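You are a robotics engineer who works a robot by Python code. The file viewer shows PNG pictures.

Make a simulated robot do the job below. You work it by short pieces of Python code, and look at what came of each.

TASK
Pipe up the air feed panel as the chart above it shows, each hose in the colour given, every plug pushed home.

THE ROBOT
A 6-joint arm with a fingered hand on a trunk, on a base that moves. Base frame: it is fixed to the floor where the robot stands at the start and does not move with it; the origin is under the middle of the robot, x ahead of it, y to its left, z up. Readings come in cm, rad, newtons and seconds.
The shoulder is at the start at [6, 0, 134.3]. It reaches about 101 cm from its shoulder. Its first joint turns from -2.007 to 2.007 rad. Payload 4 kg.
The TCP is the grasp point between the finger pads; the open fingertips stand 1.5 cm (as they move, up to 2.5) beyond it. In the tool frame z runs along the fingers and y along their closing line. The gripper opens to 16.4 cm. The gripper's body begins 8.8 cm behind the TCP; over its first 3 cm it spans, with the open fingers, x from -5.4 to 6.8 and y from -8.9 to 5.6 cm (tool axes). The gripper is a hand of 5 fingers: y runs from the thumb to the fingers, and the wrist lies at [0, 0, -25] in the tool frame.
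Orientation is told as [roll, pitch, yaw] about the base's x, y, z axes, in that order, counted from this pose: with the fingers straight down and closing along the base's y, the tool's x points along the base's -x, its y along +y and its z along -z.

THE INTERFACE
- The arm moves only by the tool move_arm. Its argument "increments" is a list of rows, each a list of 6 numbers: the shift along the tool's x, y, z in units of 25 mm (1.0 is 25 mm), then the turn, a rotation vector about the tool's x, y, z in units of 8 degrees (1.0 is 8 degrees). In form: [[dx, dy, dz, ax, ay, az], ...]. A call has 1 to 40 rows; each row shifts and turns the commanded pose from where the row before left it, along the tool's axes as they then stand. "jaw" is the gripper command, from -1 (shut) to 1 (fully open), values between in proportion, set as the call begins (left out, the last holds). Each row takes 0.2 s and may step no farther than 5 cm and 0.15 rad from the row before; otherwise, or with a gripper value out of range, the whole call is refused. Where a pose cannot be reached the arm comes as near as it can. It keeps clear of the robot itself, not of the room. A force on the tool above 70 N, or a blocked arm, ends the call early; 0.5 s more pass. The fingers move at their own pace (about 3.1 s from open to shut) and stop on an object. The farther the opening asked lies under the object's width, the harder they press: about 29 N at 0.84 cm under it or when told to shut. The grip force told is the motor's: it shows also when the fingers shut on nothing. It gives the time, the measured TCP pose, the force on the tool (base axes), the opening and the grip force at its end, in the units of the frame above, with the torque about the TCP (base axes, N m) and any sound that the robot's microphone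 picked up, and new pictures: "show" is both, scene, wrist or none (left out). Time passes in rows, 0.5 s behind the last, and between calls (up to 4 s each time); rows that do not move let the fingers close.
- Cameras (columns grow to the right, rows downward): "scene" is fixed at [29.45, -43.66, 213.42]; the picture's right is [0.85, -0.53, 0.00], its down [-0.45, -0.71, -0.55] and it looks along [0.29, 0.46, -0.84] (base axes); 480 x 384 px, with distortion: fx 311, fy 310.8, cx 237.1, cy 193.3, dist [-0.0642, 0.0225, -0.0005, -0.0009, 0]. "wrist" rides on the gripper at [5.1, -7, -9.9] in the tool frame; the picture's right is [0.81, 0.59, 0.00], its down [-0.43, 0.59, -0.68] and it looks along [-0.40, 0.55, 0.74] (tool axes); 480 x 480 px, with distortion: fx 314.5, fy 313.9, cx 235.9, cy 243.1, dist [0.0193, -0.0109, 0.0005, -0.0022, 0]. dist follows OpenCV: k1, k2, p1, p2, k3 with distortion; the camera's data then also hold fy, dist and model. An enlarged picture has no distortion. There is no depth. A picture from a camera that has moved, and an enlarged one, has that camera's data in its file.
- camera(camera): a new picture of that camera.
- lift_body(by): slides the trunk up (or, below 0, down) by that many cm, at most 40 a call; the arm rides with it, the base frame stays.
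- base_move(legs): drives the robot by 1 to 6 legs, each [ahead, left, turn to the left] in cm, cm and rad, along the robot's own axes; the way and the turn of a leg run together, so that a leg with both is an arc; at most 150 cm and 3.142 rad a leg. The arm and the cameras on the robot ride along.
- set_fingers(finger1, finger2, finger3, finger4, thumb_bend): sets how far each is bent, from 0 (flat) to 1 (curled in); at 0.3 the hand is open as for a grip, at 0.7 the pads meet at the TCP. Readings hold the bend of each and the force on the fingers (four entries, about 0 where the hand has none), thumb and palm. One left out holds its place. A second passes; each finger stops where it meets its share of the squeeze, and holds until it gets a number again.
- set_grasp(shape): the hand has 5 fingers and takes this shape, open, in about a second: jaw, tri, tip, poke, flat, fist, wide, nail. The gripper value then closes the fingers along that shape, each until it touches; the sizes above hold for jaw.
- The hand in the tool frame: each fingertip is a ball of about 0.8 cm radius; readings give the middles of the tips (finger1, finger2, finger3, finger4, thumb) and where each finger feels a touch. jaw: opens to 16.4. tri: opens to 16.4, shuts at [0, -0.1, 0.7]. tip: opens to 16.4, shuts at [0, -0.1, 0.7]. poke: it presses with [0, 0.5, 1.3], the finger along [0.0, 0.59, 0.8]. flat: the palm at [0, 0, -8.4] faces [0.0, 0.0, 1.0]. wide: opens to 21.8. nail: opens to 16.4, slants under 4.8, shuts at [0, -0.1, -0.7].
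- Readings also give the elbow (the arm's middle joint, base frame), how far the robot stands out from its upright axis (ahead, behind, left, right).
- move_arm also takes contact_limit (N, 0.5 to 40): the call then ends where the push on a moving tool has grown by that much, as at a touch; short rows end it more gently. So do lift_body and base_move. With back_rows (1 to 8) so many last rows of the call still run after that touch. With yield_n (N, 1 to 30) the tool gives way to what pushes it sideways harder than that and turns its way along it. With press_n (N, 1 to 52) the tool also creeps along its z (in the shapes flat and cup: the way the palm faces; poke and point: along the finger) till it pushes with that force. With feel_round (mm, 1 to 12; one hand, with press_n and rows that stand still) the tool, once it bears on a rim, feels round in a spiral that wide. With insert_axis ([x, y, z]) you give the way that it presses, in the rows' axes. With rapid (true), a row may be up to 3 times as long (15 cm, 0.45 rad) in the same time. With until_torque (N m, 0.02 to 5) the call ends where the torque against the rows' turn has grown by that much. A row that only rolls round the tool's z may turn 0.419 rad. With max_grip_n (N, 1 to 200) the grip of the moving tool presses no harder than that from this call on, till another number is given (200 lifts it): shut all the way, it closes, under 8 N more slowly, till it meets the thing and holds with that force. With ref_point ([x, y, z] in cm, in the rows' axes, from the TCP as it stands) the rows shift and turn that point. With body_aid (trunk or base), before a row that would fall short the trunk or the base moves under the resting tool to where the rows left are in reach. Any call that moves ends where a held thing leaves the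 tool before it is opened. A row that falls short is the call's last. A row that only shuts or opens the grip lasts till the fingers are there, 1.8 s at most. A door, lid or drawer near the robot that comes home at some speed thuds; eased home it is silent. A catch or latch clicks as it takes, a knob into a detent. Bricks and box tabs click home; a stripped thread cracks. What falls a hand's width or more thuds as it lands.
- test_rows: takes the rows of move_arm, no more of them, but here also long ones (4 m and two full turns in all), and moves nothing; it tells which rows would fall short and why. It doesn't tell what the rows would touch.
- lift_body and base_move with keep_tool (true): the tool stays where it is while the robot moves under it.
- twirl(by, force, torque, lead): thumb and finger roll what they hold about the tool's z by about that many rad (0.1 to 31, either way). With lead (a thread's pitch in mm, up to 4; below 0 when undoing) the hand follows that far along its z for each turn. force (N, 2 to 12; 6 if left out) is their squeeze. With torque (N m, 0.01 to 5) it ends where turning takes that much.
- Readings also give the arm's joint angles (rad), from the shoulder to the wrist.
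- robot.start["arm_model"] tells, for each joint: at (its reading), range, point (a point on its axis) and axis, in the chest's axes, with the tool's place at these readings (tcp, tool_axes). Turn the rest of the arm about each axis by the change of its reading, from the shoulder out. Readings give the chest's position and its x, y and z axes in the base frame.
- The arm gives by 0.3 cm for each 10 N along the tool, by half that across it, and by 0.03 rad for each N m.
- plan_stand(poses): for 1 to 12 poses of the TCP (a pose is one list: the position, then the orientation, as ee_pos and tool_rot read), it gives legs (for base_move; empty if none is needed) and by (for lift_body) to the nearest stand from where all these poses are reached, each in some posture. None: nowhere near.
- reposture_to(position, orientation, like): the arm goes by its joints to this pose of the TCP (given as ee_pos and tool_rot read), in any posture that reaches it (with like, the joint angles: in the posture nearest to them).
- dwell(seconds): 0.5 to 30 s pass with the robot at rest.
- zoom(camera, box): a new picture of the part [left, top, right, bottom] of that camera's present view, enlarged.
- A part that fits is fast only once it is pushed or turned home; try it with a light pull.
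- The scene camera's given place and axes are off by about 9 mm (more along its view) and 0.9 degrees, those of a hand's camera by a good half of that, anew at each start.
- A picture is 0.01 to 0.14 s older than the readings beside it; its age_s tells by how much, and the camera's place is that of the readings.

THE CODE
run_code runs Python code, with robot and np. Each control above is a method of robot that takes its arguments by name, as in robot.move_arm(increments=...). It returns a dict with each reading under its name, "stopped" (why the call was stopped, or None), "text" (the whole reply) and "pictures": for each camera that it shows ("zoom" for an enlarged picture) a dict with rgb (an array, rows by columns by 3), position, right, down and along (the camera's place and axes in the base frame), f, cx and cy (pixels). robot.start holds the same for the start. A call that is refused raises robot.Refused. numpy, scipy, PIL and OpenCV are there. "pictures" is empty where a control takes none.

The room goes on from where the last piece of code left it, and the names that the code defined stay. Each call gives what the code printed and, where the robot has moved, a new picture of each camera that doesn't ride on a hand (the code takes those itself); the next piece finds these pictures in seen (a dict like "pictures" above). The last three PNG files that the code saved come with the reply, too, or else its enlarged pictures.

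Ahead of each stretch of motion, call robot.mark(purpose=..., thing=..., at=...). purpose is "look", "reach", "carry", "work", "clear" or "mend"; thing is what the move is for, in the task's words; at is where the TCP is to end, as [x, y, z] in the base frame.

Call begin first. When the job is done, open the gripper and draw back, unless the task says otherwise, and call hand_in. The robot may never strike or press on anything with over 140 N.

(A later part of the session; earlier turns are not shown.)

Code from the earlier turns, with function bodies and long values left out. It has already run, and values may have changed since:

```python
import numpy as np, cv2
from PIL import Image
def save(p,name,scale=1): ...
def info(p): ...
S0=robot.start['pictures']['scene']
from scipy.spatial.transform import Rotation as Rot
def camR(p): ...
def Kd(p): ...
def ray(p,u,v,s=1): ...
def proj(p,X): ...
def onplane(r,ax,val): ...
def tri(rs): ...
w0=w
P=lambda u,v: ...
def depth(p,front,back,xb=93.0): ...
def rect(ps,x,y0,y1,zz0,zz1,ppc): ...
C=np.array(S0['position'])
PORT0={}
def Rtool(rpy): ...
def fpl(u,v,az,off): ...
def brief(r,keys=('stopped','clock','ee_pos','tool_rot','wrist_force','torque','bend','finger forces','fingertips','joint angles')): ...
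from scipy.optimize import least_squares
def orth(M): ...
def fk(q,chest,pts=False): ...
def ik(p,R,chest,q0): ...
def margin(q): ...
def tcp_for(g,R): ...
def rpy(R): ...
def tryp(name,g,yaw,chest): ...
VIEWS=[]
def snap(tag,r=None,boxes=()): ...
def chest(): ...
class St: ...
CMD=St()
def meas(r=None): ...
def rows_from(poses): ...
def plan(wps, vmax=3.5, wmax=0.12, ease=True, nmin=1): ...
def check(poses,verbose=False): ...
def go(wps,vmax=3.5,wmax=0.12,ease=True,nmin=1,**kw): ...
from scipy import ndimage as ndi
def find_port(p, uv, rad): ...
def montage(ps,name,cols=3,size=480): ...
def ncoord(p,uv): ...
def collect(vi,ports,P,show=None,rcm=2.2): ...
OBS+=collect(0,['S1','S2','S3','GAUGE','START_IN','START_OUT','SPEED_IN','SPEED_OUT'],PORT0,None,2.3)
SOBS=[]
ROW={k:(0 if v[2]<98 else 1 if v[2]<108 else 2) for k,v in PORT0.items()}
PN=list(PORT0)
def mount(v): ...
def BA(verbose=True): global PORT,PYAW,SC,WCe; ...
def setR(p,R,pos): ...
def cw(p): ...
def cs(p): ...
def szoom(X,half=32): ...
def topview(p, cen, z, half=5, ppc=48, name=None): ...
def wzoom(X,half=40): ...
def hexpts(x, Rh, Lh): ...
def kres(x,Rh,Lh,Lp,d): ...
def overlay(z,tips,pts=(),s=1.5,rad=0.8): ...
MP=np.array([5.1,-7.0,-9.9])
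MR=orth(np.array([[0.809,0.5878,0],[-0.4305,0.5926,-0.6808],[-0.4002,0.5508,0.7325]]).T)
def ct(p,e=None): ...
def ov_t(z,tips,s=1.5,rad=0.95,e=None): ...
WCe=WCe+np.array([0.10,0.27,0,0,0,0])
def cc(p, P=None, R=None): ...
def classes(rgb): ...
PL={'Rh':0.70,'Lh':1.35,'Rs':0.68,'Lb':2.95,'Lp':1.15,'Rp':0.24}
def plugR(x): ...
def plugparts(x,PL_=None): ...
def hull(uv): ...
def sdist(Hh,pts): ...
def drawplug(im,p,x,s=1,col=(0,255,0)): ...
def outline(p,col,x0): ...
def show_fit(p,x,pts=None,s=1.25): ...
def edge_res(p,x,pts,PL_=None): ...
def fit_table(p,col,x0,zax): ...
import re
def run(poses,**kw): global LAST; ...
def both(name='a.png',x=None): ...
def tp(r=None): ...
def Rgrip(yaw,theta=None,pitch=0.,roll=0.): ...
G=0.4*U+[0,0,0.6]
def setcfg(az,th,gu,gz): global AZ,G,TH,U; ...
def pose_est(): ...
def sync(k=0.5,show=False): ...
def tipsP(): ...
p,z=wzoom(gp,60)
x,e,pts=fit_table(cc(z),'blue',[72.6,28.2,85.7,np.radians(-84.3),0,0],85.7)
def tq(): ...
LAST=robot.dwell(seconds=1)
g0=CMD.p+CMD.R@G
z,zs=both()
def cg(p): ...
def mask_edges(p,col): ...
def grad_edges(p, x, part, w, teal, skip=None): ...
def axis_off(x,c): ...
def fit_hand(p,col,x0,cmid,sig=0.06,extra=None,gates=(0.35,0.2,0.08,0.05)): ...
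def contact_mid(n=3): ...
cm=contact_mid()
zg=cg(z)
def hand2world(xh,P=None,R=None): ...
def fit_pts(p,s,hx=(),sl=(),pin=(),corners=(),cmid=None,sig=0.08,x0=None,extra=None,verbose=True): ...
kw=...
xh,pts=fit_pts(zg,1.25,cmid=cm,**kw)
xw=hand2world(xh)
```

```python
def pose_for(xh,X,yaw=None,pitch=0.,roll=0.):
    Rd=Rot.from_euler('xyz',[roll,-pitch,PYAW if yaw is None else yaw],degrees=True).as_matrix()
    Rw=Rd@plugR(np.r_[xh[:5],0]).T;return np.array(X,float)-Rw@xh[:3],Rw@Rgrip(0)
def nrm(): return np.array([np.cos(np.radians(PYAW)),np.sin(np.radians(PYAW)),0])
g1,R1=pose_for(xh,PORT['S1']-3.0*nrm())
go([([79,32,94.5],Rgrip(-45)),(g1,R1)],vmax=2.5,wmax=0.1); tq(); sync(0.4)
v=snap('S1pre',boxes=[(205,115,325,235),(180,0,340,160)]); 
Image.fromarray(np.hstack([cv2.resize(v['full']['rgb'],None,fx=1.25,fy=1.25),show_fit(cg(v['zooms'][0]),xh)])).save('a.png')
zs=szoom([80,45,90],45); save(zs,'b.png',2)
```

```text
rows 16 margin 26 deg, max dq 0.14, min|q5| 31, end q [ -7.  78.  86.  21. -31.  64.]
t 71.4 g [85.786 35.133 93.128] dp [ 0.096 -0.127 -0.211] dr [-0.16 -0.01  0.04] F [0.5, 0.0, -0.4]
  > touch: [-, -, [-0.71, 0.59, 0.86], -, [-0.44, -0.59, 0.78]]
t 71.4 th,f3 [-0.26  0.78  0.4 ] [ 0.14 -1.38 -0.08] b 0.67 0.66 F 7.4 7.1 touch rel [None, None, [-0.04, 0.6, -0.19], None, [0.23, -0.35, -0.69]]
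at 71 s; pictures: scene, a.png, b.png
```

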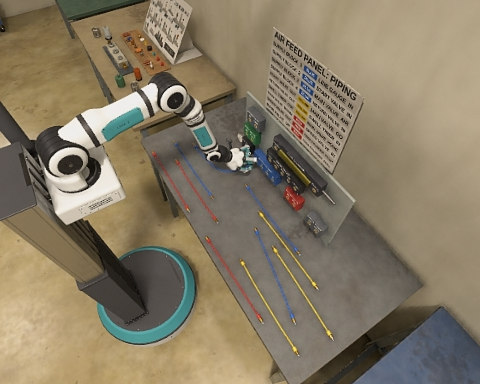

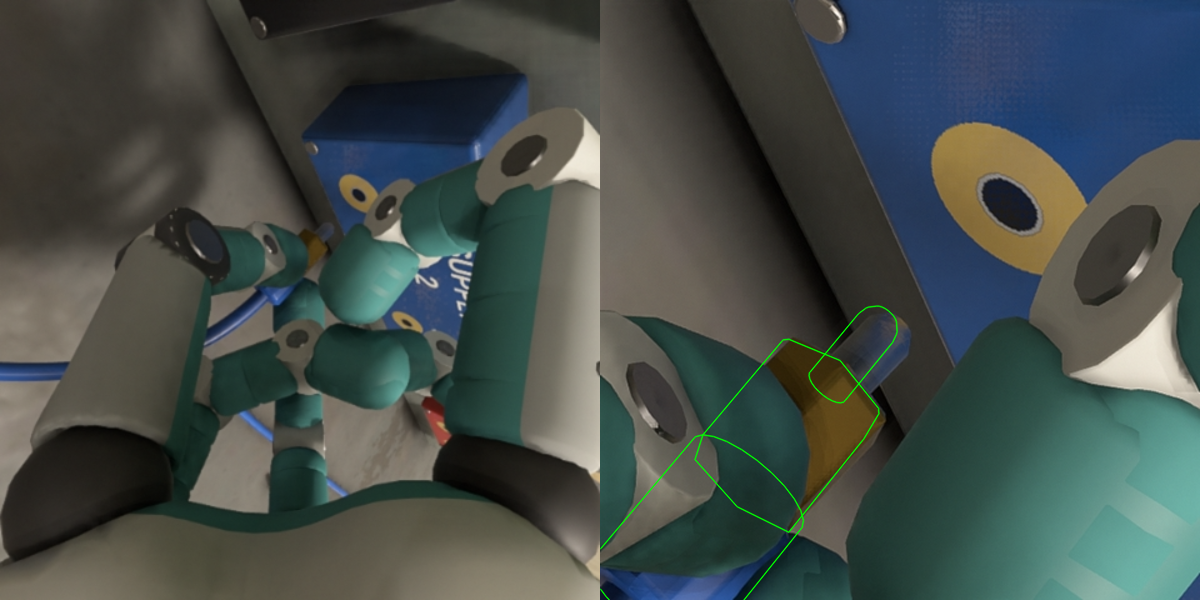

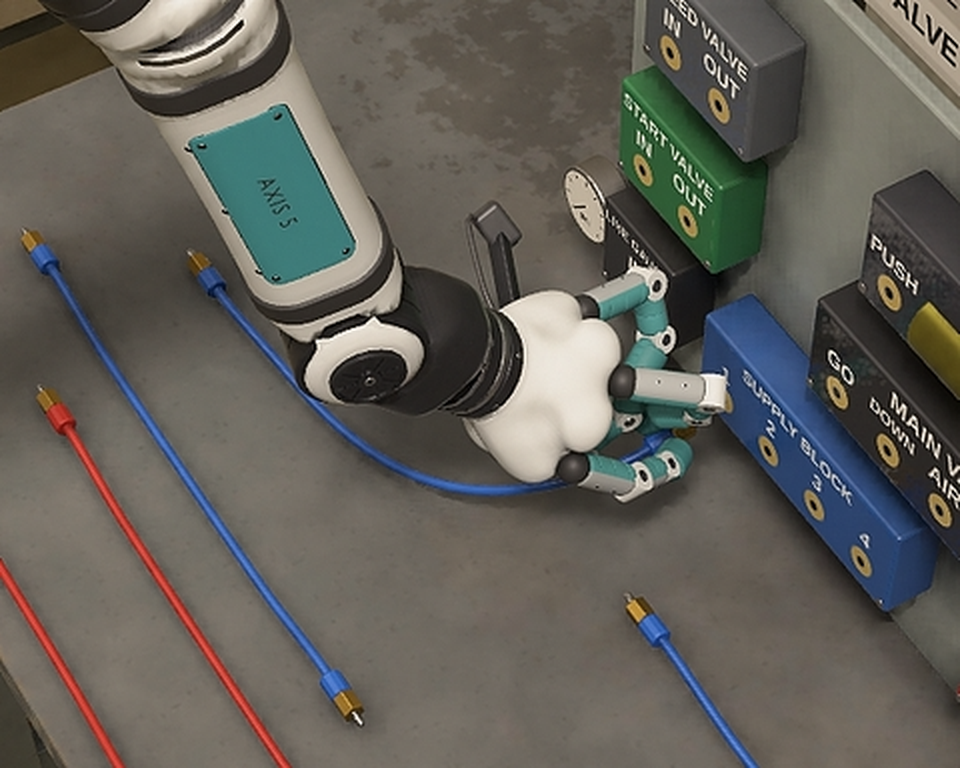

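```python
def ring_edges(p,X,n,rad,w,sign_hint=None):
    # sub-pixel edge points of the brass ring's outer edge
    im=cv2.GaussianBlur(p['rgb'].astype(np.float32),(0,0),0.8);e1=np.cross(n,[0,0,1.]);e1/=np.linalg.norm(e1);e2=np.cross(n,e1);out=[]
    for t in np.radians(np.arange(0,360,5)):
        d=np.cos(t)*e1+np.sin(t)*e2;rr=np.linspace(rad-w,rad+w,61);uv=proj(p,X+rr[:,None]*d)
        if uv.min()<1 or uv.max()>478: continue
        v=np.stack([ndi.map_coordinates(im[...,c],[uv[:,1],uv[:,0]],order=1) for c in range(3)],1)
        isb=lambda c:(c[...,0]>c[...,1]*1.05)&(c[...,0]<c[...,1]*1.45)&(c[...,1]>c[...,2]*1.45)&(c[...,0]>70)
        b=isb(v);idx=np.where(b[:-1]&~b[1:])[0]
        if not len(idx): continue
        i=idx[-1]
        if i<8 or i>52 or not b[i-7:i].all(): continue
        cin,cout=v[i-7],v[min(60,i+8)]
        if cout[1]>cout[0]*1.3 and cout[2]>cout[0]*1.2 and cout[1]>cout[2] and cout[2]>0.75*cout[1]: continue   # teal finger
        s_=((v[i-7:i+9]-cin)@(cout-cin))/((cout-cin)@(cout-cin));j=np.argmax(s_>0.5)
        if j==0: continue
        f_=(0.5-s_[j-1])/(s_[j]-s_[j-1]);out.append(uv[i-7+j-1]*(1-f_)+uv[i-7+j]*f_)
    return np.array(out).reshape(-1,2)
def rays(p,pts):
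    K,d=Kd(p);x=cv2.undistortPoints(pts.reshape(-1,1,2).astype(float),K,d)[:,0];return np.c_[x,np.ones(len(x))]@camR(p).T
def ring_res(p,D_,X,n,rad):
    o=np.array(p['position']);P_=o+D_*(((X-o)@n)/(D_@n))[:,None];return np.linalg.norm(P_-X,axis=1)-rad
v3=VIEWS[3]; s=BA(False)
for zi,k in ((0,'START_IN'),(0,'GAUGE'),(1,'SPEED_IN'),(2,'S1'),(2,'S2'),(3,'UP')):
    pz=cw(v3['zooms'][zi]);b=find_port(pz,proj(pz,PORT[k])[0],70);X=PORT[k];o,d=ray(pz,*b[2]);X=o+d*((X-o)@nrm())/(d@nrm())
    pts=ring_edges(pz,X,nrm(),1.0,0.35);D_=rays(pz,pts)
    s=least_squares(lambda y:ring_res(pz,D_,X+[-y[0]*np.sin(np.radians(PYAW)),y[0],y[1]],nrm(),y[2])/0.01,[0,0,1],loss='soft_l1');print(k,len(pts),s.x,np.std(s.fun))
```

```text
START_IN 72 [-0.02  -0.019  0.956] 0.30684137261196776
GAUGE 72 [-0.017 -0.017  0.965] 0.33312111217533347
SPEED_IN 72 [-0.025 -0.022  0.954] 0.338381742495507
S1 72 [-0.014 -0.008  0.948] 0.4367814701591675
S2 72 [-0.009 -0.008  0.94 ] 0.609858856892982
UP 72 [-0.014 -0.012  0.961] 0.8388836755037052
at 71 s; pictures: none, as the robot has not moved
```

```python
def fit_ring(p,X0,n,verbose=True):
    b=find_port(p,proj(p,X0)[0],2.0*p['f']/((X0-p['position'])@p['along']));X=np.array(X0,float)
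    if b is not None: o,d=ray(p,*b[1]);X=o+d*((X-o)@n)/(d@n)
    for w_ in (0.35,0.2):
        pts=ring_edges(p,X,n,0.95,w_);D_=rays(p,pts)
        s=least_squares(lambda y:ring_res(p,D_,y,n,0.95)/0.005,X,loss='cauchy');X=s.x
    if verbose: print('ring',X,'n',len(pts),'med res',np.median(np.abs(s.fun)).round(2),'sd',np.sqrt(np.diag(np.linalg.pinv(s.jac.T@s.jac))))
    return X,pts
v=VIEWS[-1]; zc=cc(v['zooms'][0]); Xp,rp=fit_ring(zc,PORT['S1'],nrm()); print('vs model',Xp-PORT['S1'])
Xp2,_=fit_ring(cc(v['zooms'][1]),PORT['S1'],nrm())
big=cv2.resize(v['zooms'][0]['rgb'][200:480,20:300],None,fx=3,fy=3,interpolation=cv2.INTER_CUBIC); big=(255*(big/255.)**0.6).astype(np.uint8); Image.fromarray(big).save('a.png')
```

```text
ring [90.405 35.336 93.184] n 57 med res 0.64 sd [0.012 0.012 0.014]
vs model [-0.124  0.094  0.114]
ring [90.543 35.211 93.03 ] n 41 med res 0.57 sd [0.022 0.02  0.025]
at 71 s; pictures: a.png
```

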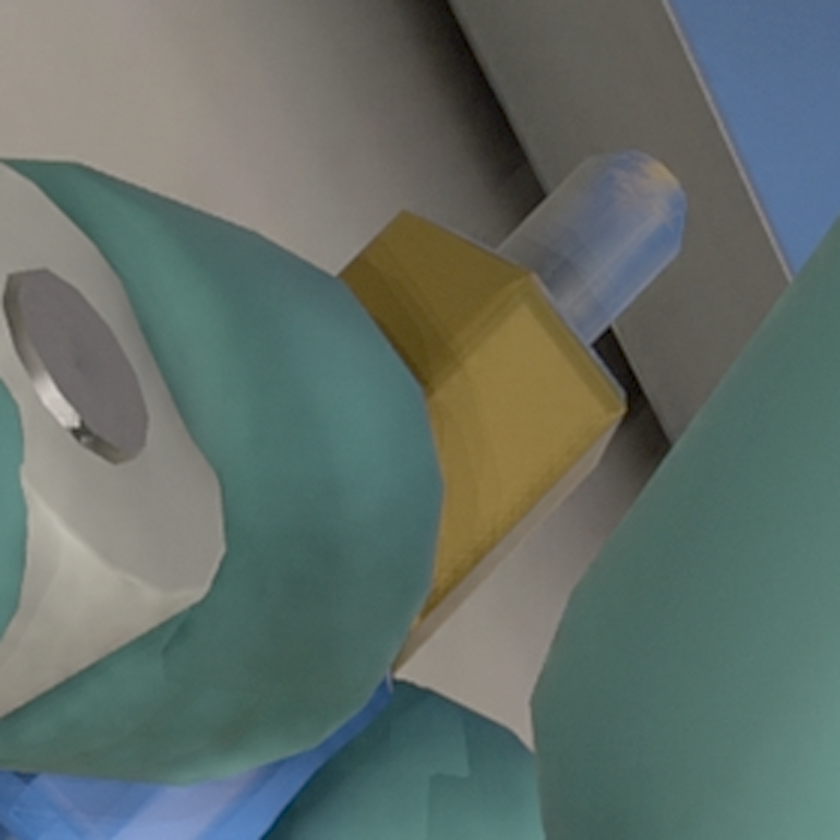

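```python
def crop(L,s=3,o=(20,200)): return [(u/s+o[0]+(.5/s-.5),v_/s+o[1]+(.5/s-.5)) for u,v_ in L]
zg=cg(v['zooms'][0]); cm=np.array([0.02,-0.1,-0.26])
xh1,pts=fit_pts(zg,1,corners=crop([(405,211),(530,272),(626,402),(600,459)]),hx=crop([(342,274),(392,676),(500,566)]),sl=crop([(390,700),(270,835)]),pin=crop([(500,248),(585,160),(635,151),(683,188),(684,243),(592,342)]),cmid=cm,x0=xh,extra=lambda y:(y[3:5]-xh[3:5])/0.06)
Xp=(Xp+Xp2)/2
g1,R1=pose_for(xh1,Xp-1.4*nrm())
go([(g1,R1)],vmax=0.8,ease=False,contact_limit=3); tq()
v=snap('S1near',boxes=[(225,135,305,215)]); zc=cc(v['zooms'][0])
im=show_fit(cg(v['zooms'][0]),xh1,None,1.75); uv=(proj(zc,Xp)[0]+.5)*1.75; cv2.drawMarker(im,(int(uv[0]),int(uv[1])),(255,0,255),0,14)
Image.fromarray((255*(im/255.)**0.7).astype(np.uint8)).save('a.png')
Xq,_=fit_ring(zc,Xp,nrm())
```

```text
cost 16.0 [ 1.925  0.449 -0.298] [  7.    2.9 -21.2] sd [0.057 0.064 0.073] [0.9 1.  1.3] off [ 0.031 -0.312  0.137]
rows 2 margin 53 deg, max dq 0.06, min|q5| 25, end q [ -5.  78.  83.  20. -25.  62.]
t 72.5 g [87.217 35.091 93.409] dp [ 0.09   0.062 -0.095] dr [ 0.13  0.15 -0.21] F [0.5, 0.7, -0.8]
  > touch: [-, -, [-0.73, 0.63, 0.82], -, [-0.4, -0.49, 0.81]]
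t 72.5 th,f3 [-0.26  0.78  0.4 ] [ 0.14 -1.38 -0.08] b 0.67 0.66 F 7.4 7.1 touch rel [None, None, [-0.07, 0.55, -0.16], None, [0.3, -0.43, -0.66]]
ring [90.376 35.299 93.13 ] n 51 med res 0.39 sd [0.009 0.01  0.013]
at 72 s; pictures: scene, a.png
```

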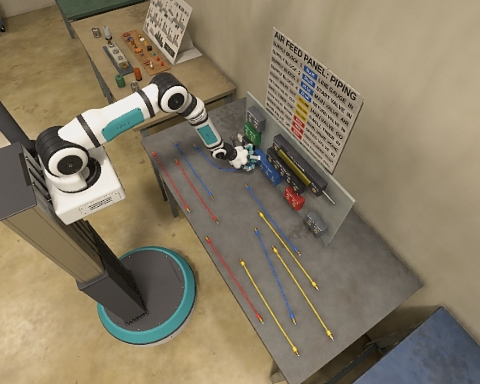

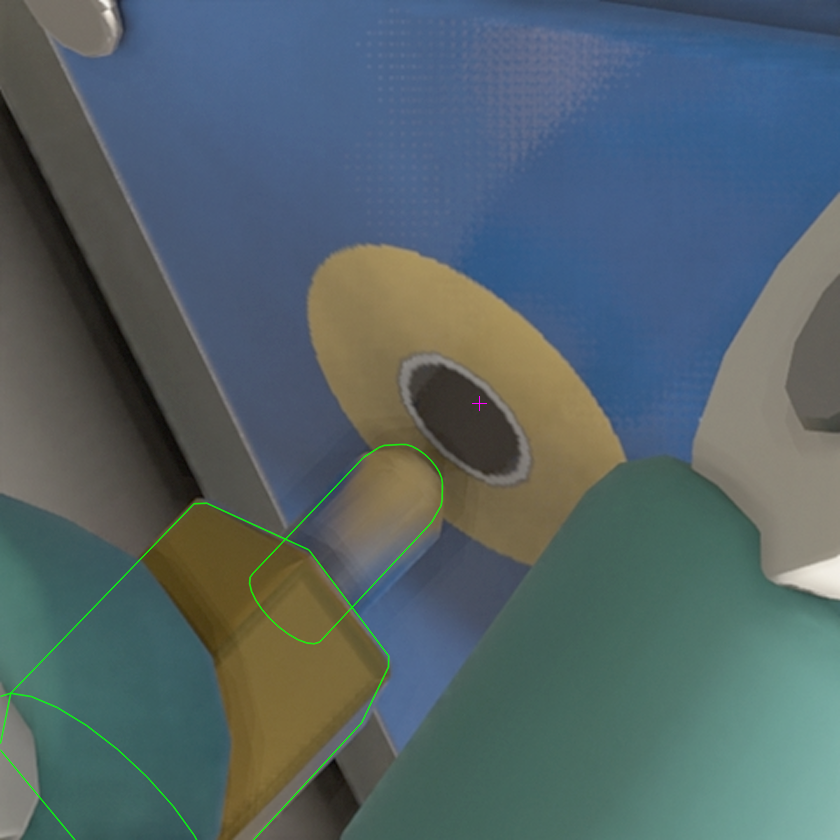

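```python
zg=cg(v['zooms'][0]); cm=np.array([0.02,-0.15,-0.26]); PL['Rp']=0.225
xh2,pts=fit_pts(zg,1.75,corners=[(198,498),(310,552),(390,668),(364,724)],hx=[(141,555),(248,838)],pin=[(287,528),(362,456),(400,445),(440,478),(440,535),(364,611)],cmid=cm,sig=0.02,x0=xh1,extra=lambda y:(y[3:5]-np.radians([8,2]))/0.04)
g1,R1=pose_for(xh2,Xq-1.25*nrm()); print('shift',g1-(CMD.p+CMD.R@G))
g2,_=pose_for(xh2,Xq-0.0*nrm())
go([(g1,R1)],vmax=0.5,ease=False)
go([(g2,R1)],vmax=0.15,ease=False,contact_limit=4); tq(); print('to go',(g2-CMD.p-CMD.R@G))
v=snap('S1in',boxes=[(225,135,305,215)]); zc=cc(v['zooms'][0])
im=show_fit(cg(v['zooms'][0]),xh2,None,1.75)
Image.fromarray((255*(im/255.)**0.7).astype(np.uint8)).save('a.png'); tp()
```

```text
cost 38.0 [ 1.84   0.529 -0.199] [ 5.9  2.5 40.4] sd [0.028 0.029 0.035] [0.6 0.7 1. ] off [ 0.049 -0.487  0.021]
shift [ 0.127 -0.098 -0.093]
rows 1 margin 56 deg, max dq 0.06, min|q5| 25, end q [ -5.  78.  83.  17. -25.  64.]
t 73.0 g [87.182 35.015 93.41 ] dp [-0.072  0.084 -0.001] dr [ 0.13  0.11 -0.13] F [0.3, 0.1, -0.8]
  > touch: [-, -, [-0.69, 0.55, 0.93], -, [-0.36, -0.42, 0.84]]
rows 9 margin 56 deg, max dq 0.01, min|q5| 24, end q [ -5.  79.  80.  18. -24.  62.]
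STOP stopped in row 4: the force on the tool changed by as much as was asked; the commanded pose now lies on the row's line, as far along as the tool got
t 74.3 g [87.329 35.025 93.339] dp [-0.001  0.093 -0.071] dr [ 0.12  0.41 -0.17] F [-2.2, 0.1, 0.1]
  > touch: [-, -, [-0.73, 0.63, 0.86], -, [-0.34, -0.41, 0.85]]
t 74.3 th,f3 [-0.26  0.78  0.4 ] [ 0.13 -1.34 -0.09] b 0.67 0.66 F 8.0 7.5 touch rel [None, None, [-0.04, 0.52, -0.18], None, [0.38, -0.49, -0.63]]
to go [ 1.171  0.012 -0.   ]
f1 r2.67 s-0.17 z-3.10 b0.75 F0.0 | f2 r2.72 s0.02 z-3.19 b0.75 F0.1 | f3 r1.38 s-0.09 z0.76 b0.66 F7.5 | f4 r-2.10 s-0.04 z-4.65 b1.00 F0.1 | th r0.82 s-0.01 z0.14 b0.67 F8.0
at 74 s; pictures: scene, a.png
```

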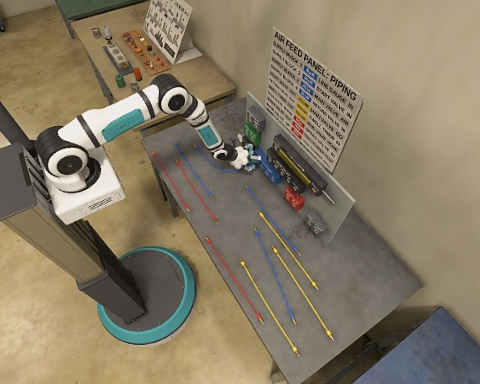

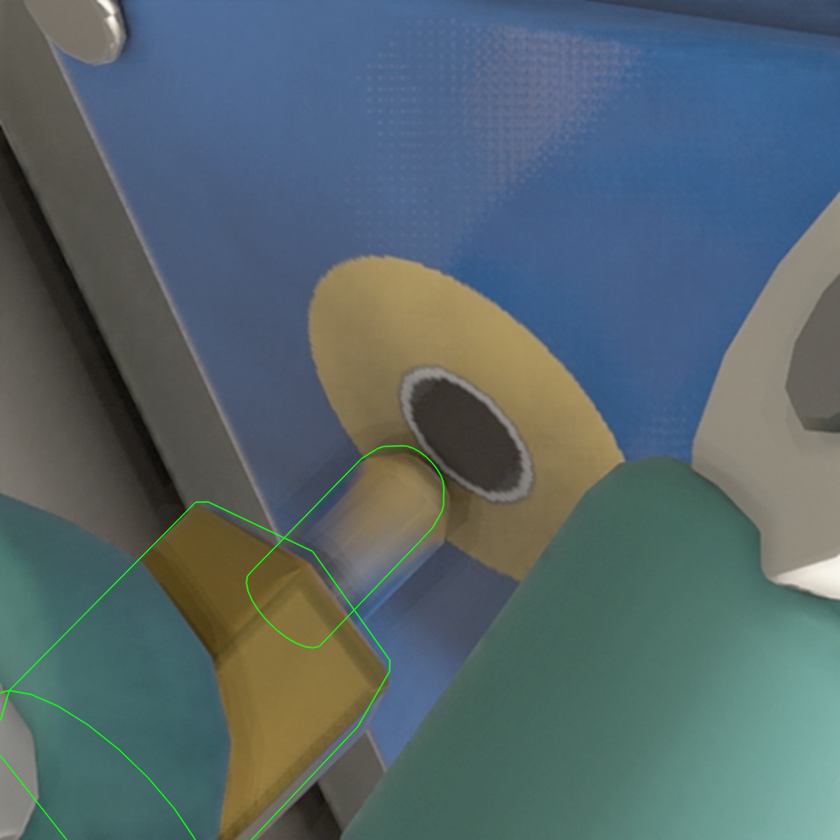

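```python
Xr,_=fit_ring(zc,Xq,nrm()); zg=cg(v['zooms'][0]); Rw=CMD.R@Rgrip(0).T; gnow=CMD.p+CMD.R@G; Xg=Rw.T@(Xr-gnow); ng=Rw.T@nrm(); print('port in grip frame',Xg,ng)
data=dict(corners=[(200,503),(310,558),(390,680),(366,734)],hx=[(143,558),(256,838)],pin=[(284,540),(360,466),(398,452),(438,480),(446,510),(440,546),(366,619)])
PL0=dict(PL)
for sc in (1.0,1.03,1.06,1.09):
    for k in PL0: PL[k]=PL0[k]*sc
    xx,pts=fit_pts(zg,1.75,x0=xh2,extra=lambda y:(y[3:5]-np.radians([8,2]))/0.04,**data)
    tip=xx[:3]+plugR(xx)[:,0]*PL['Lp']; print(sc,'tip gap',(Xg-tip)@ng,'tip-port',Rw@(tip-Xg),'axis off',axis_off(xx,np.array([0.02,-0.2,-0.25])))
PL.update(PL0)
```

```text
ring [90.505 35.26  93.13 ] n 49 med res 0.49 sd [0.017 0.017 0.023]
port in grip frame [ 3.135  0.621 -0.142] [0.994 0.102 0.044]
cost 13.8 [1.662 0.67  0.006] [ 4.8  2.7 41.1] sd [0.064 0.066 0.077] [0.7 0.7 1. ] off None
1.0 tip gap 0.45340132308272896 tip-port [-0.455  0.175  0.215] axis off [ 0.069 -0.727 -0.175]
cost 13.8 [ 1.883  0.429 -0.283] [ 4.8  2.7 41.1] sd [0.066 0.068 0.08 ] [0.7 0.7 1. ] off None
1.03 tip gap 0.2403622765209601 tip-port [-0.24  -0.085 -0.082] axis off [ 0.034 -0.469  0.124]
cost 13.7 [ 2.105  0.187 -0.572] [ 4.8  2.8 41.1] sd [0.068 0.07  0.082] [0.7 0.7 1. ] off None
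1.06 tip gap 0.02731795848245801 tip-port [-0.024 -0.346 -0.378] axis off [-0.003 -0.211  0.423]
cost 13.6 [ 2.327 -0.054 -0.861] [ 4.9  2.8 41.1] sd [0.07  0.072 0.084] [0.7 0.7 1. ] off None
1.09 tip gap -0.1857310822220101 tip-port [ 0.192 -0.606 -0.674] axis off [-0.04   0.047  0.723]
at 74 s; pictures: none, as the robot has not moved
```

```python
zs=szoom(Xr-[1,0,0],12); im=cv2.resize(zs['rgb'],None,fx=2,fy=2,interpolation=cv2.INTER_CUBIC); print(zs['f'])
for k in ('S1','S2'):
    uv=(proj(zs,PORT[k])[0]+.5)*2; cv2.drawMarker(im,(int(uv[0]),int(uv[1])),(255,0,255),0,14)
Image.fromarray((255*(im/255.)**0.7).astype(np.uint8)).save('a.png')
```

```text
4633.1
at 74 s; pictures: a.png
```

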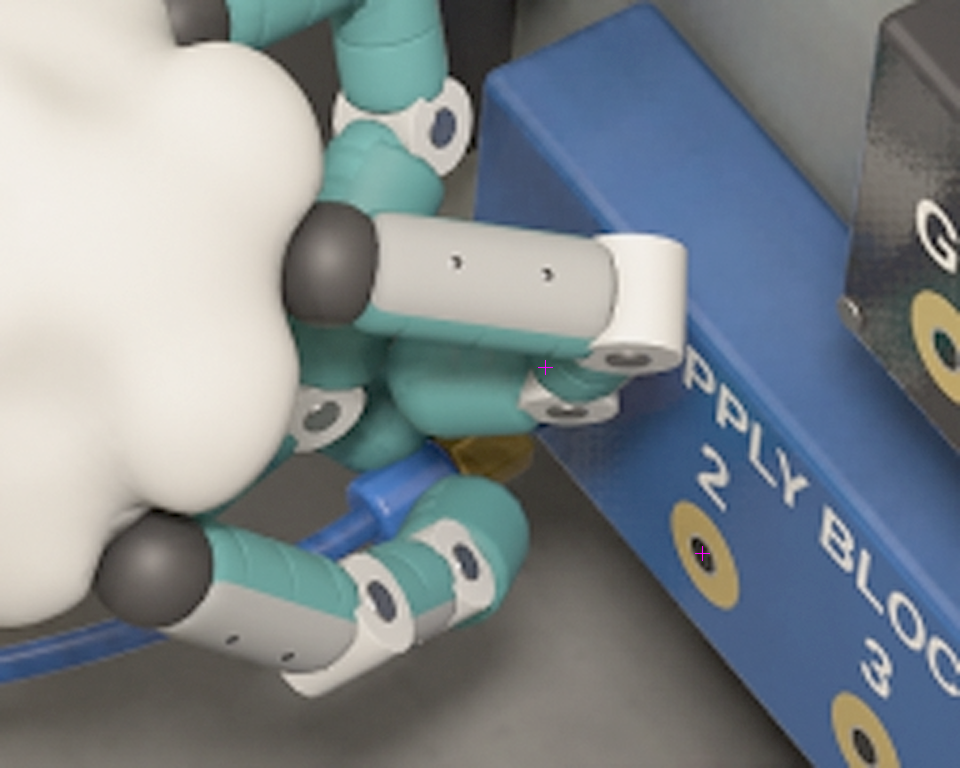

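```python
ims=[]
for sc in (1.0,1.03,1.06):
    for k in PL0: PL[k]=PL0[k]*sc
    xx,pts=fit_pts(zg,1.75,x0=xh2,extra=lambda y:(y[3:5]-np.radians([8,2]))/0.04,verbose=False,**data)
    xw=hand2world(xx); xw[:3]+=PORT['S1']-Xr
    im=show_fit(zs,xw,None,4)[640:1140,620:1220]; ims.append((255*(im/255.)**0.7).astype(np.uint8))
PL.update(PL0); Image.fromarray(np.hstack(ims)).resize((1440,400)).save('a.png')
```

```text
at 74 s; pictures: a.png
```

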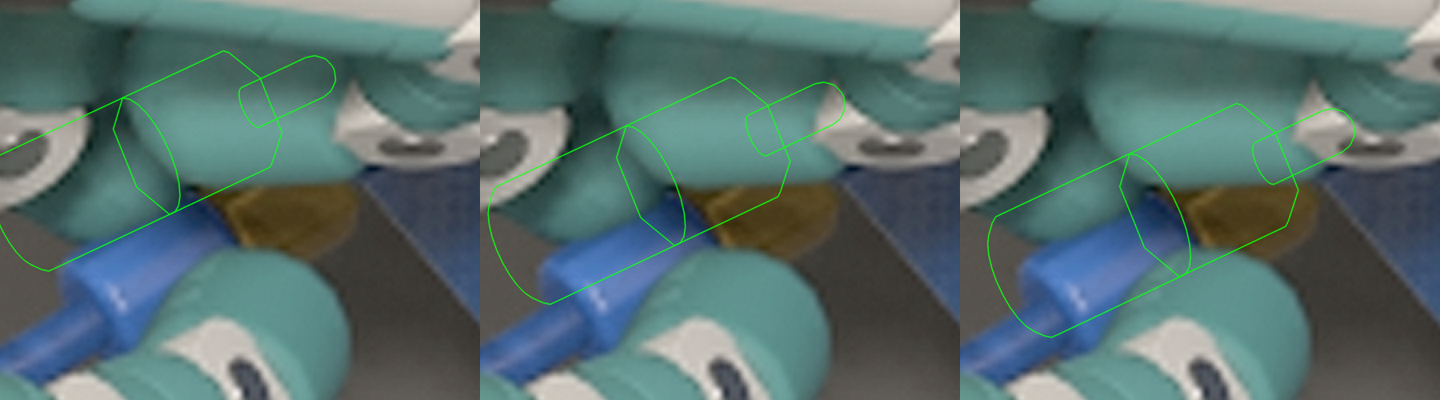

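```python
robot.mark(purpose='work',thing='blue hose plug into SUPPLY BLOCK 1',at=[88.5,35.5,93.9])
g0=CMD.p+CMD.R@G; n_=nrm(); R1=CMD.R.copy(); d=np.array([0,0.47,0.51])
go([(g0-0.3*n_,R1),(g0-0.3*n_+d,R1)],vmax=0.3,ease=False)
g2=g0+d+1.1*n_
go([(g2,R1)],vmax=0.15,ease=False,contact_limit=5); tq(); print('to go',(g2-CMD.p-CMD.R@G)); tp()
def look(tag,x=None,s=1.5):
    v=snap(tag,boxes=[(225,135,305,215)]);im=show_fit(cg(v['zooms'][0]),x,None,s) if x is not None else cv2.resize(v['zooms'][0]['rgb'],None,fx=s,fy=s,interpolation=cv2.INTER_CUBIC)
    Image.fromarray((255*(im/255.)**0.7).astype(np.uint8)).save('a.png');return v
v=look('S1in2')
```

```text
rows 4 margin 55 deg, max dq 0.02, min|q5| 25, end q [ -5.  77.  84.  18. -25.  63.]
t 75.4 g [86.97  35.475 93.899] dp [-0.061  0.076 -0.021] dr [0.14 0.36 0.  ] F [-0.1, 0.0, -0.5]
  > touch: [-, -, [-0.67, 0.66, 0.94], -, [-0.44, -0.56, 0.84]]
rows 10 margin 56 deg, max dq 0.01, min|q5| 24, end q [ -5.  78.  81.  19. -24.  62.]
STOP stopped in row 8: the force on the tool changed by as much as was asked; the commanded pose now lies on the row's line, as far along as the tool got
t 77.5 g [87.689 35.464 93.799] dp [-0.001  0.059 -0.121] dr [ 0.08  0.4  -0.09] F [-1.6, -0.8, -1.0]
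  > touch: [-, -, [-0.79, 0.59, 0.83], -, [-0.44, -0.59, 0.85]]
t 77.5 th,f3 [-0.26  0.78  0.4 ] [ 0.11 -1.33 -0.33] b 0.67 0.66 F 7.6 7.3 touch rel [None, None, [-0.08, 0.53, 0.03], None, [0.28, -0.35, -0.74]]
to go [ 0.74   0.007 -0.   ]
f1 r2.67 s-0.17 z-3.10 b0.75 F0.1 | f2 r2.72 s0.02 z-3.19 b0.75 F0.0 | f3 r1.43 s0.10 z0.91 b0.66 F7.3 | f4 r-2.10 s-0.04 z-4.65 b1.00 F0.1 | th r0.82 s-0.01 z0.14 b0.67 F7.6
at 77 s; pictures: scene, a.png
```

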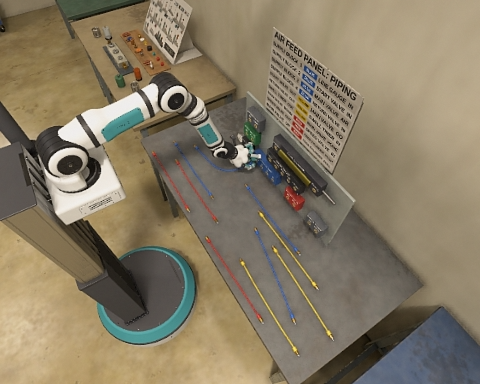

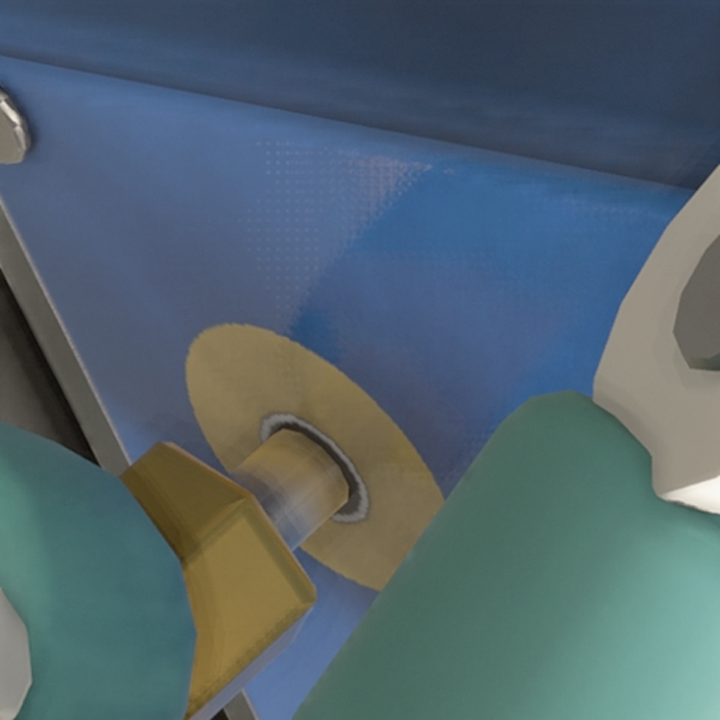

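```python
go([(g2+0.1*n_,R1)],vmax=0.12,ease=False,contact_limit=14); tq(); print('to go',(g2-CMD.p-CMD.R@G)); tp()
v=look('S1in3')
```

```text
rows 8 margin 57 deg, max dq 0.01, min|q5| 23, end q [ -5.  78.  81.  19. -23.  62.]
t 79.7 g [88.104 35.466 93.962] dp [-0.441  0.051  0.039] dr [ 0.01 -0.84  0.7 ] F [-11.6, -3.7, 1.6]
  > touch: [[7.43, -2.24, -3.98], -, [-0.82, 0.38, 1.14], -, -]
t 79.7 th,f3 [-0.22  0.94  0.26] [ 0.11 -1.04  0.  ] b 0.68 0.69 F 0.0 5.7 touch rel [[2.49, 2.8, 3.7], None, [0.07, 0.43, -0.59], None, None]
to go [-0.1   -0.001 -0.   ]
f1 r2.56 s-0.15 z-3.20 b0.76 F10.6 | f2 r2.72 s0.02 z-3.19 b0.75 F0.0 | f3 r1.08 s-0.04 z0.68 b0.69 F5.7 | f4 r-2.10 s-0.04 z-4.65 b1.00 F0.0 | th r1.00 s-0.03 z0.26 b0.68 F0.0
at 80 s; pictures: scene, a.png
```

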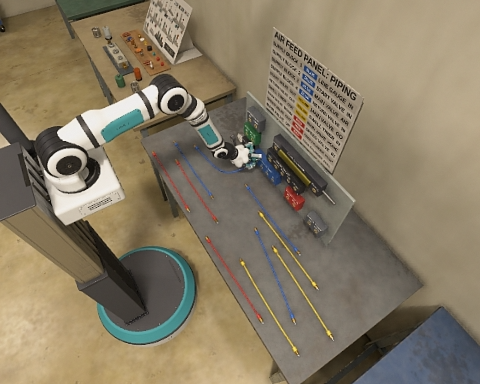

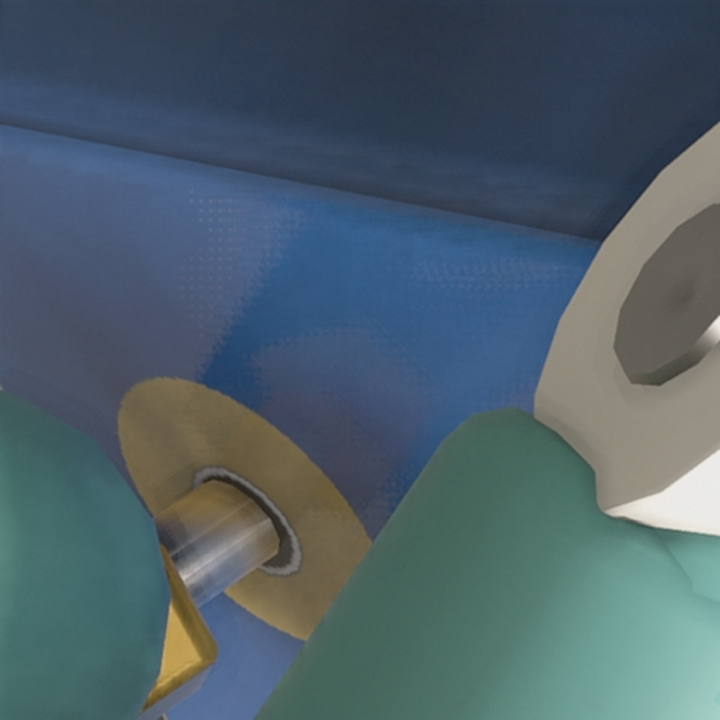

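```python
zs=szoom(Xr-[1.5,0,0],14); im=cv2.resize(zs['rgb'],None,fx=1.875,fy=1.875,interpolation=cv2.INTER_CUBIC)
zz=robot.zoom(camera='wrist',box=[160,130,300,270])['pictures']['zoom']
Image.fromarray((255*(np.hstack([cv2.resize(zz['rgb'],None,fx=1.5,fy=1.5,interpolation=cv2.INTER_CUBIC),im[:,90:810]])/255.)**0.7).astype(np.uint8)).save('a.png')
pm,Rm=meas(); print(pm+Rm@[7.43,-2.24,-3.98],pm+Rm@[-0.82,0.38,1.14])
```

```text
[ 90.077  39.771 101.938] [88.223 34.837 93.374]
at 81 s; pictures: a.png
```

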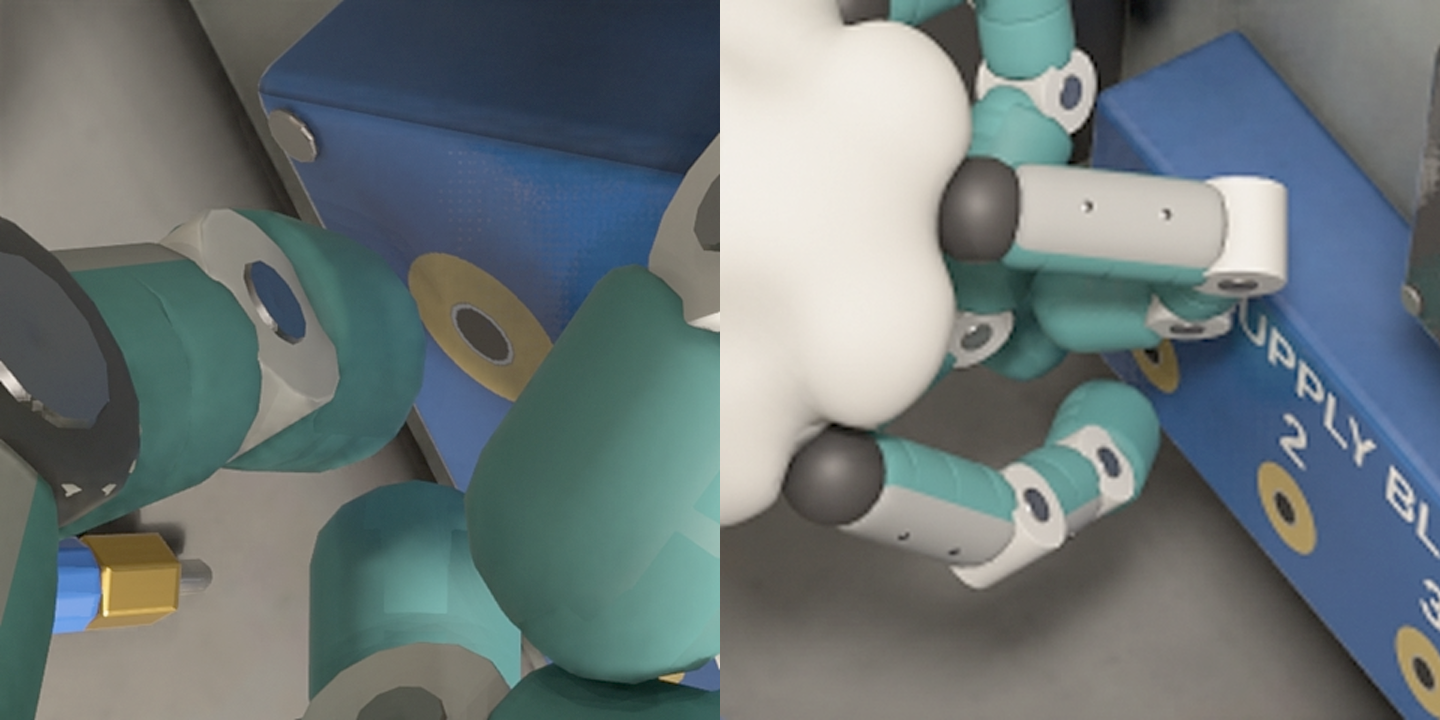

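```python
robot.mark(purpose='mend',thing='blue hose plug (dropped under SUPPLY BLOCK 1)',at=[78,36,95])
g0=CMD.p+CMD.R@G
go([(g0+[-2,0,0],CMD.R),([78,36,95],Rgrip(0,40))],vmax=2.5)
if LAST['stopped']: go([([78,36,95],Rgrip(0,40))],vmax=2.5)
sync(0.7,True)
v=snap('back',boxes=[(100,60,260,220),(220,20,380,180)]); zs=szoom([82,42,86],36)
Image.fromarray(np.hstack([cv2.resize(v['full']['rgb'],None,fx=1.25,fy=1.25),cv2.resize(zs['rgb'],None,fx=1.5625,fy=1.5625,interpolation=cv2.INTER_CUBIC)])).save('a.png')
```

```text
rows 7 margin 45 deg, max dq 0.07, min|q5| 24, end q [ -5.  70. 102.   6. -32.  70.]
t 82.4 g [77.986 36.086 95.223] dp [-0.018  0.09   0.223] dr [-0.34 -0.28 -0.07] F [-0.6, -0.5, -0.3]
est-cmd [-0.018  0.09   0.223] [ 0.057 -0.043  0.101] [0.141 0.091 0.376]
at 82 s; pictures: scene, a.png
```

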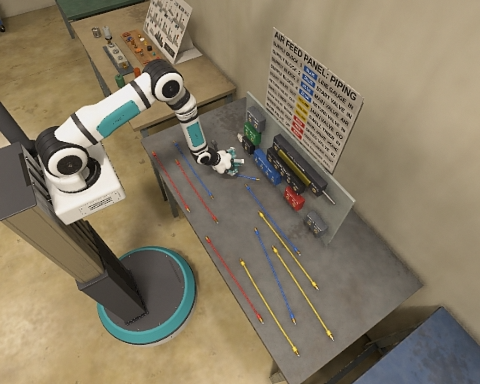

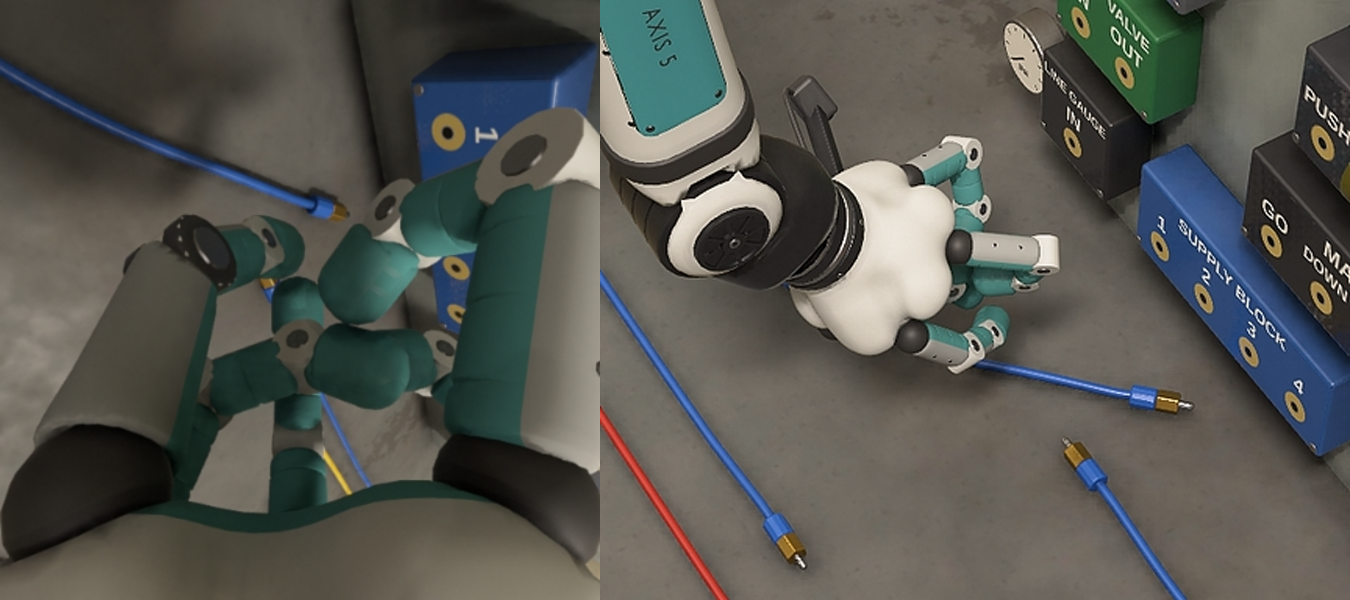

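```python
vi=len(VIEWS)-1
VIEWS[vi]['zooms']=[robot.zoom(camera='wrist',box=b)['pictures']['zoom'] for b in ([320,65,400,145],[325,190,405,270])]
OBS+=collect(vi,['S1','S3','S4'],PORT,'a.png',1.8)
for i,v in enumerate(VIEWS):
    if v['tag'] in('S1pre',):
        z_=v['zooms'][0]; OBS.append((i,'S1',ncoord(z_,((np.array([410,203])+.5)/1.25-.5))))
TIE=[(np.array([72.503,27.853,85.7]),np.array([72.39,28.28,85.7]),SC.copy()),(np.array([72.8,27.838,85.7]),np.array([72.68,28.26,85.7]),SC.copy())]
TIEN=[]
for Xs,Xw,sc in TIE:
    Rs=orth(camR(S0))@Rot.from_rotvec(sc[3:]).as_matrix();X=Rs.T@(Xs-C-sc[:3]);TIEN.append((X[:2]/X[2],Xw))
KNOWN=[('S1',np.array([90.22,35.5,93.5]),0.12)]
def BA(verbose=True):
    vis=sorted(set(v for v,_,_ in OBS))
    def unpack(x): return {'x0':x[0],'yaw':x[1],'z':x[2:5],'y':x[5:25],'sc':x[25:31],'wc':x[31:37],'v':x[37:].reshape(-1,6)}
    def ports(d): return {k:np.array([d['x0']-np.sin(d['yaw'])*(d['y'][i]-20),d['y'][i],d['z'][ROW[k]]]) for i,k in enumerate(PN)}
    def f(x):
        d=unpack(x);P=ports(d);res=[]
        Rs=orth(camR(S0))@Rot.from_rotvec(d['sc'][3:]).as_matrix();Cs=C+d['sc'][:3]
        for k,n in SOBS:
            X=Rs.T@(P[k]-Cs);res+=list((X[:2]/X[2]-n)/0.0003)
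        for n,Xw in TIEN:
            X=Rs.T@(Xw-Cs);res+=list((X[:2]/X[2]-n)/0.001)
        cams={}
        for j,vi in enumerate(vis):
            p=VIEWS[vi]['full'];Rc=orth(camR(p))
            cams[vi]=(p['position']+Rc@d['wc'][:3]+d['v'][j,:3],Rot.from_rotvec(d['v'][j,3:]).as_matrix()@Rc@Rot.from_rotvec(d['wc'][3:]).as_matrix())
        for vi,k,n in OBS:
            Cc,Rc=cams[vi];X=Rc.T@(P[k]-Cc);res+=list((X[:2]/X[2]-n)/(0.0004+0.01/X[2]))
        res+=list(d['sc'][:3]/0.9)+list(d['sc'][3:]/0.014)+list(d['wc'][:3]/0.4)+list(d['wc'][3:]/0.008)
        # where the pinch lies in the wrist picture (from the fingertips)
        Rm_=MR@Rot.from_rotvec(d['wc'][3:]).as_matrix();X=Rm_.T@(np.array([0,0,.6])-MP-MR@d['wc'][:3]);res+=list((X[:2]/X[2]-TIPN)/0.008)
        res+=list((d['v'][:,:3]/0.1).ravel())+list((d['v'][:,3:]/0.002).ravel())
        for k,X,sg in KNOWN: res+=list((P[k]-X)/sg)
        res+=[(P['START_OUT'][0]-90.1)/0.15]
        y=dict(zip(PN,d['y']));sp=[y[a]-y[b] for a,b in [('S1','S2'),('S2','S3'),('S3','S4'),('GO','DOWN'),('DOWN','AIR'),('AIR','UP'),('UP','HOME'),('START_IN','START_OUT'),('SPEED_IN','SPEED_OUT'),('RET_IN','RET_OUT'),('DW_IN','DW_OUT')]]
        res+=list((np.array(sp)-np.mean(sp))/0.005)+[(d['z'][2]-2*d['z'][1]+d['z'][0])/0.03]
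        return np.array(res)
    x0=np.r_[90,0,92.7,103.4,114.2,[PORT0[k][1] for k in PN],np.zeros(12+6*len(vis))]
    s=least_squares(f,x0,loss='soft_l1',f_scale=2);d=unpack(s.x);cov=np.linalg.pinv(s.jac.T@s.jac);sd=unpack(np.sqrt(np.diag(cov)))
    if verbose:
        print('cost',s.cost,len(s.fun),'x0',d['x0'],sd['x0'],'yaw',np.degrees(d['yaw']),np.degrees(sd['yaw']),'z',d['z'],sd['z']);print('y',dict(zip(PN,d['y'].round(2).tolist())));print('sc',d['sc'],'wc',d['wc'],sd['wc']);print(d['v'][:,:3].round(2).tolist())
    global PORT,SC,WCe,PYAW
    PORT=ports(d);SC=d['sc'];WCe=d['wc'];PYAW=np.degrees(d['yaw']);return s
print('wc in use',WCe); e_=np.array([-0.256+0.10,-0.081+0.27,-0.53,-0.005,0.003,0.004]); t_=ct(w0,e_); X=camR(t_).T@(np.array([0,0,.6])-t_['position']); TIPN=X[:2]/X[2]
s=BA()
```

```text
S1 [227.7 247.1] [ 3.92 -4.53] True
S3 [237.4 147.1] [ 2.87 -1.58] True
wc in use [-0.256 -0.081 -0.53  -0.005  0.003  0.004]
cost 9.153227308106292 162 x0 90.405236229947 0.09032526682389863 yaw 0.6896268509179418 0.2508398760460836 z [ 93.542 104.021 114.504] [0.092 0.098 0.109]
y {'SPEED_IN': 42.79, 'SPEED_OUT': 38.2, 'PUSH': 23.02, 'PULL': -1.97, 'START_IN': 44.79, 'START_OUT': 40.19, 'GO': 25.71, 'DOWN': 21.11, 'AIR': 16.52, 'UP': 11.92, 'HOME': 7.33, 'GAUGE': 44.98, 'S1': 35.4, 'S2': 30.8, 'S3': 26.21, 'S4': 21.62, 'RET_IN': 9.81, 'RET_OUT': 5.22, 'DW_IN': -5.68, 'DW_OUT': -10.28}
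sc [ 0.637  0.753 -1.02   0.004  0.001 -0.019] wc [-0.224  0.205 -0.936 -0.004  0.005  0.003] [0.091 0.093 0.155 0.002 0.002 0.003]
[[-0.02, 0.02, 0.02], [0.0, -0.0, -0.01], [-0.03, 0.02, -0.05], [-0.01, 0.04, 0.02]]
at 82 s; pictures: a.png
```

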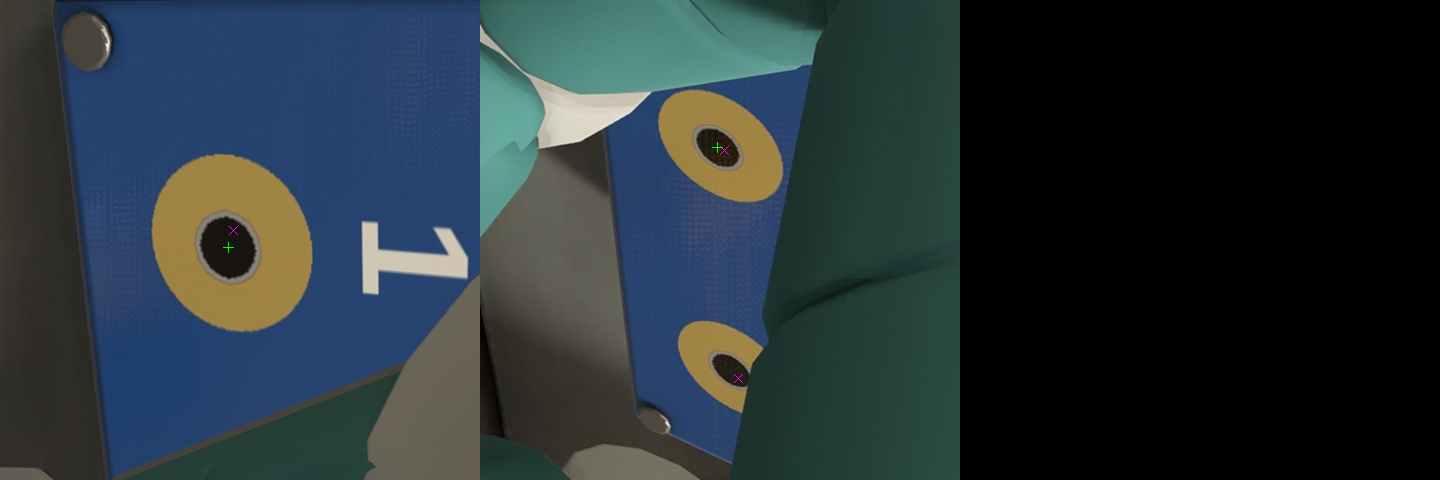

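```python
PL.update(Rh=0.68,Rs=0.675,Lb=2.97,Lh=1.35,Lp=1.0,Rp=0.225); ZAX=85.73
setcfg(54.,32,0.37,0.6)
zs=szoom([86,29.5,86],16); xs,e,pts=fit_table(zs,'blue',[87,29,ZAX,np.radians(-45),0,0],ZAX); print(xs[:3],np.degrees(xs[3:]),e)
Image.fromarray(show_fit(zs,xs,pts,1.25)).save('b.png')
yaw=np.degrees(xs[3]); R=Rgrip(yaw); gp=xs[:3]-1.65*plugR(xs)[:,0]; print(gp)
```

```text
[88.4   29.658 85.73 ] [-42.971   0.     61.128] 0.016124698800275505
[87.192 30.782 85.73 ]
at 82 s; pictures: b.png
```

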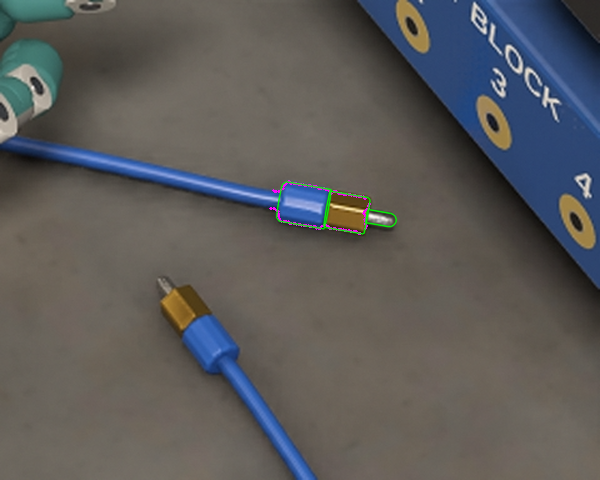

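```python
zs=szoom([72,68,86],16); xs,e,pts=fit_table(zs,'blue',[71,68,ZAX,np.radians(95),0,0],ZAX); print(xs[:3],np.degrees(xs[3:]),e)
yaw=np.degrees(xs[3]); R=Rgrip(yaw); gp=xs[:3]-1.65*plugR(xs)[:,0]; print(gp)
assert e<0.04 and abs(gp[1]-67)<6
robot.mark(purpose='reach',thing='blue hose, plug for LINE GAUGE IN',at=[float(a) for a in gp])
LAST=robot.set_fingers(finger1=.45,finger2=.45,finger3=.64,thumb_bend=.6); tp()
go([([76,50,97],Rgrip(45)),(gp-7*R[:,2]+[0,0,0.3],R)]); tp(); sync(0.5)
LAST=robot.set_fingers(finger1=.64,finger2=.55,thumb_bend=.79); tp()
p,z=wzoom(gp,60); x,e,pts=fit_table(cc(z),'blue',xs,ZAX); print(x[:3],np.degrees(x[3:]),e)
Image.fromarray(np.hstack([cv2.resize(p['rgb'],None,fx=1.25,fy=1.25),show_fit(cc(z),x,pts)])).save('a.png')
```

```text
[62.9   74.682 85.73 ] [89.228  0.    18.026] 0.02000342965331642
[62.878 73.032 85.73 ]
Traceback (most recent call last):
  File "code64", line 3, in <module>
    assert e<0.04 and abs(gp[1]-67)<6
           ^^^^^^^^^^^^^^^^^^^^^^^^^^
AssertionError
at 82 s; pictures: 201_zoom.png
```

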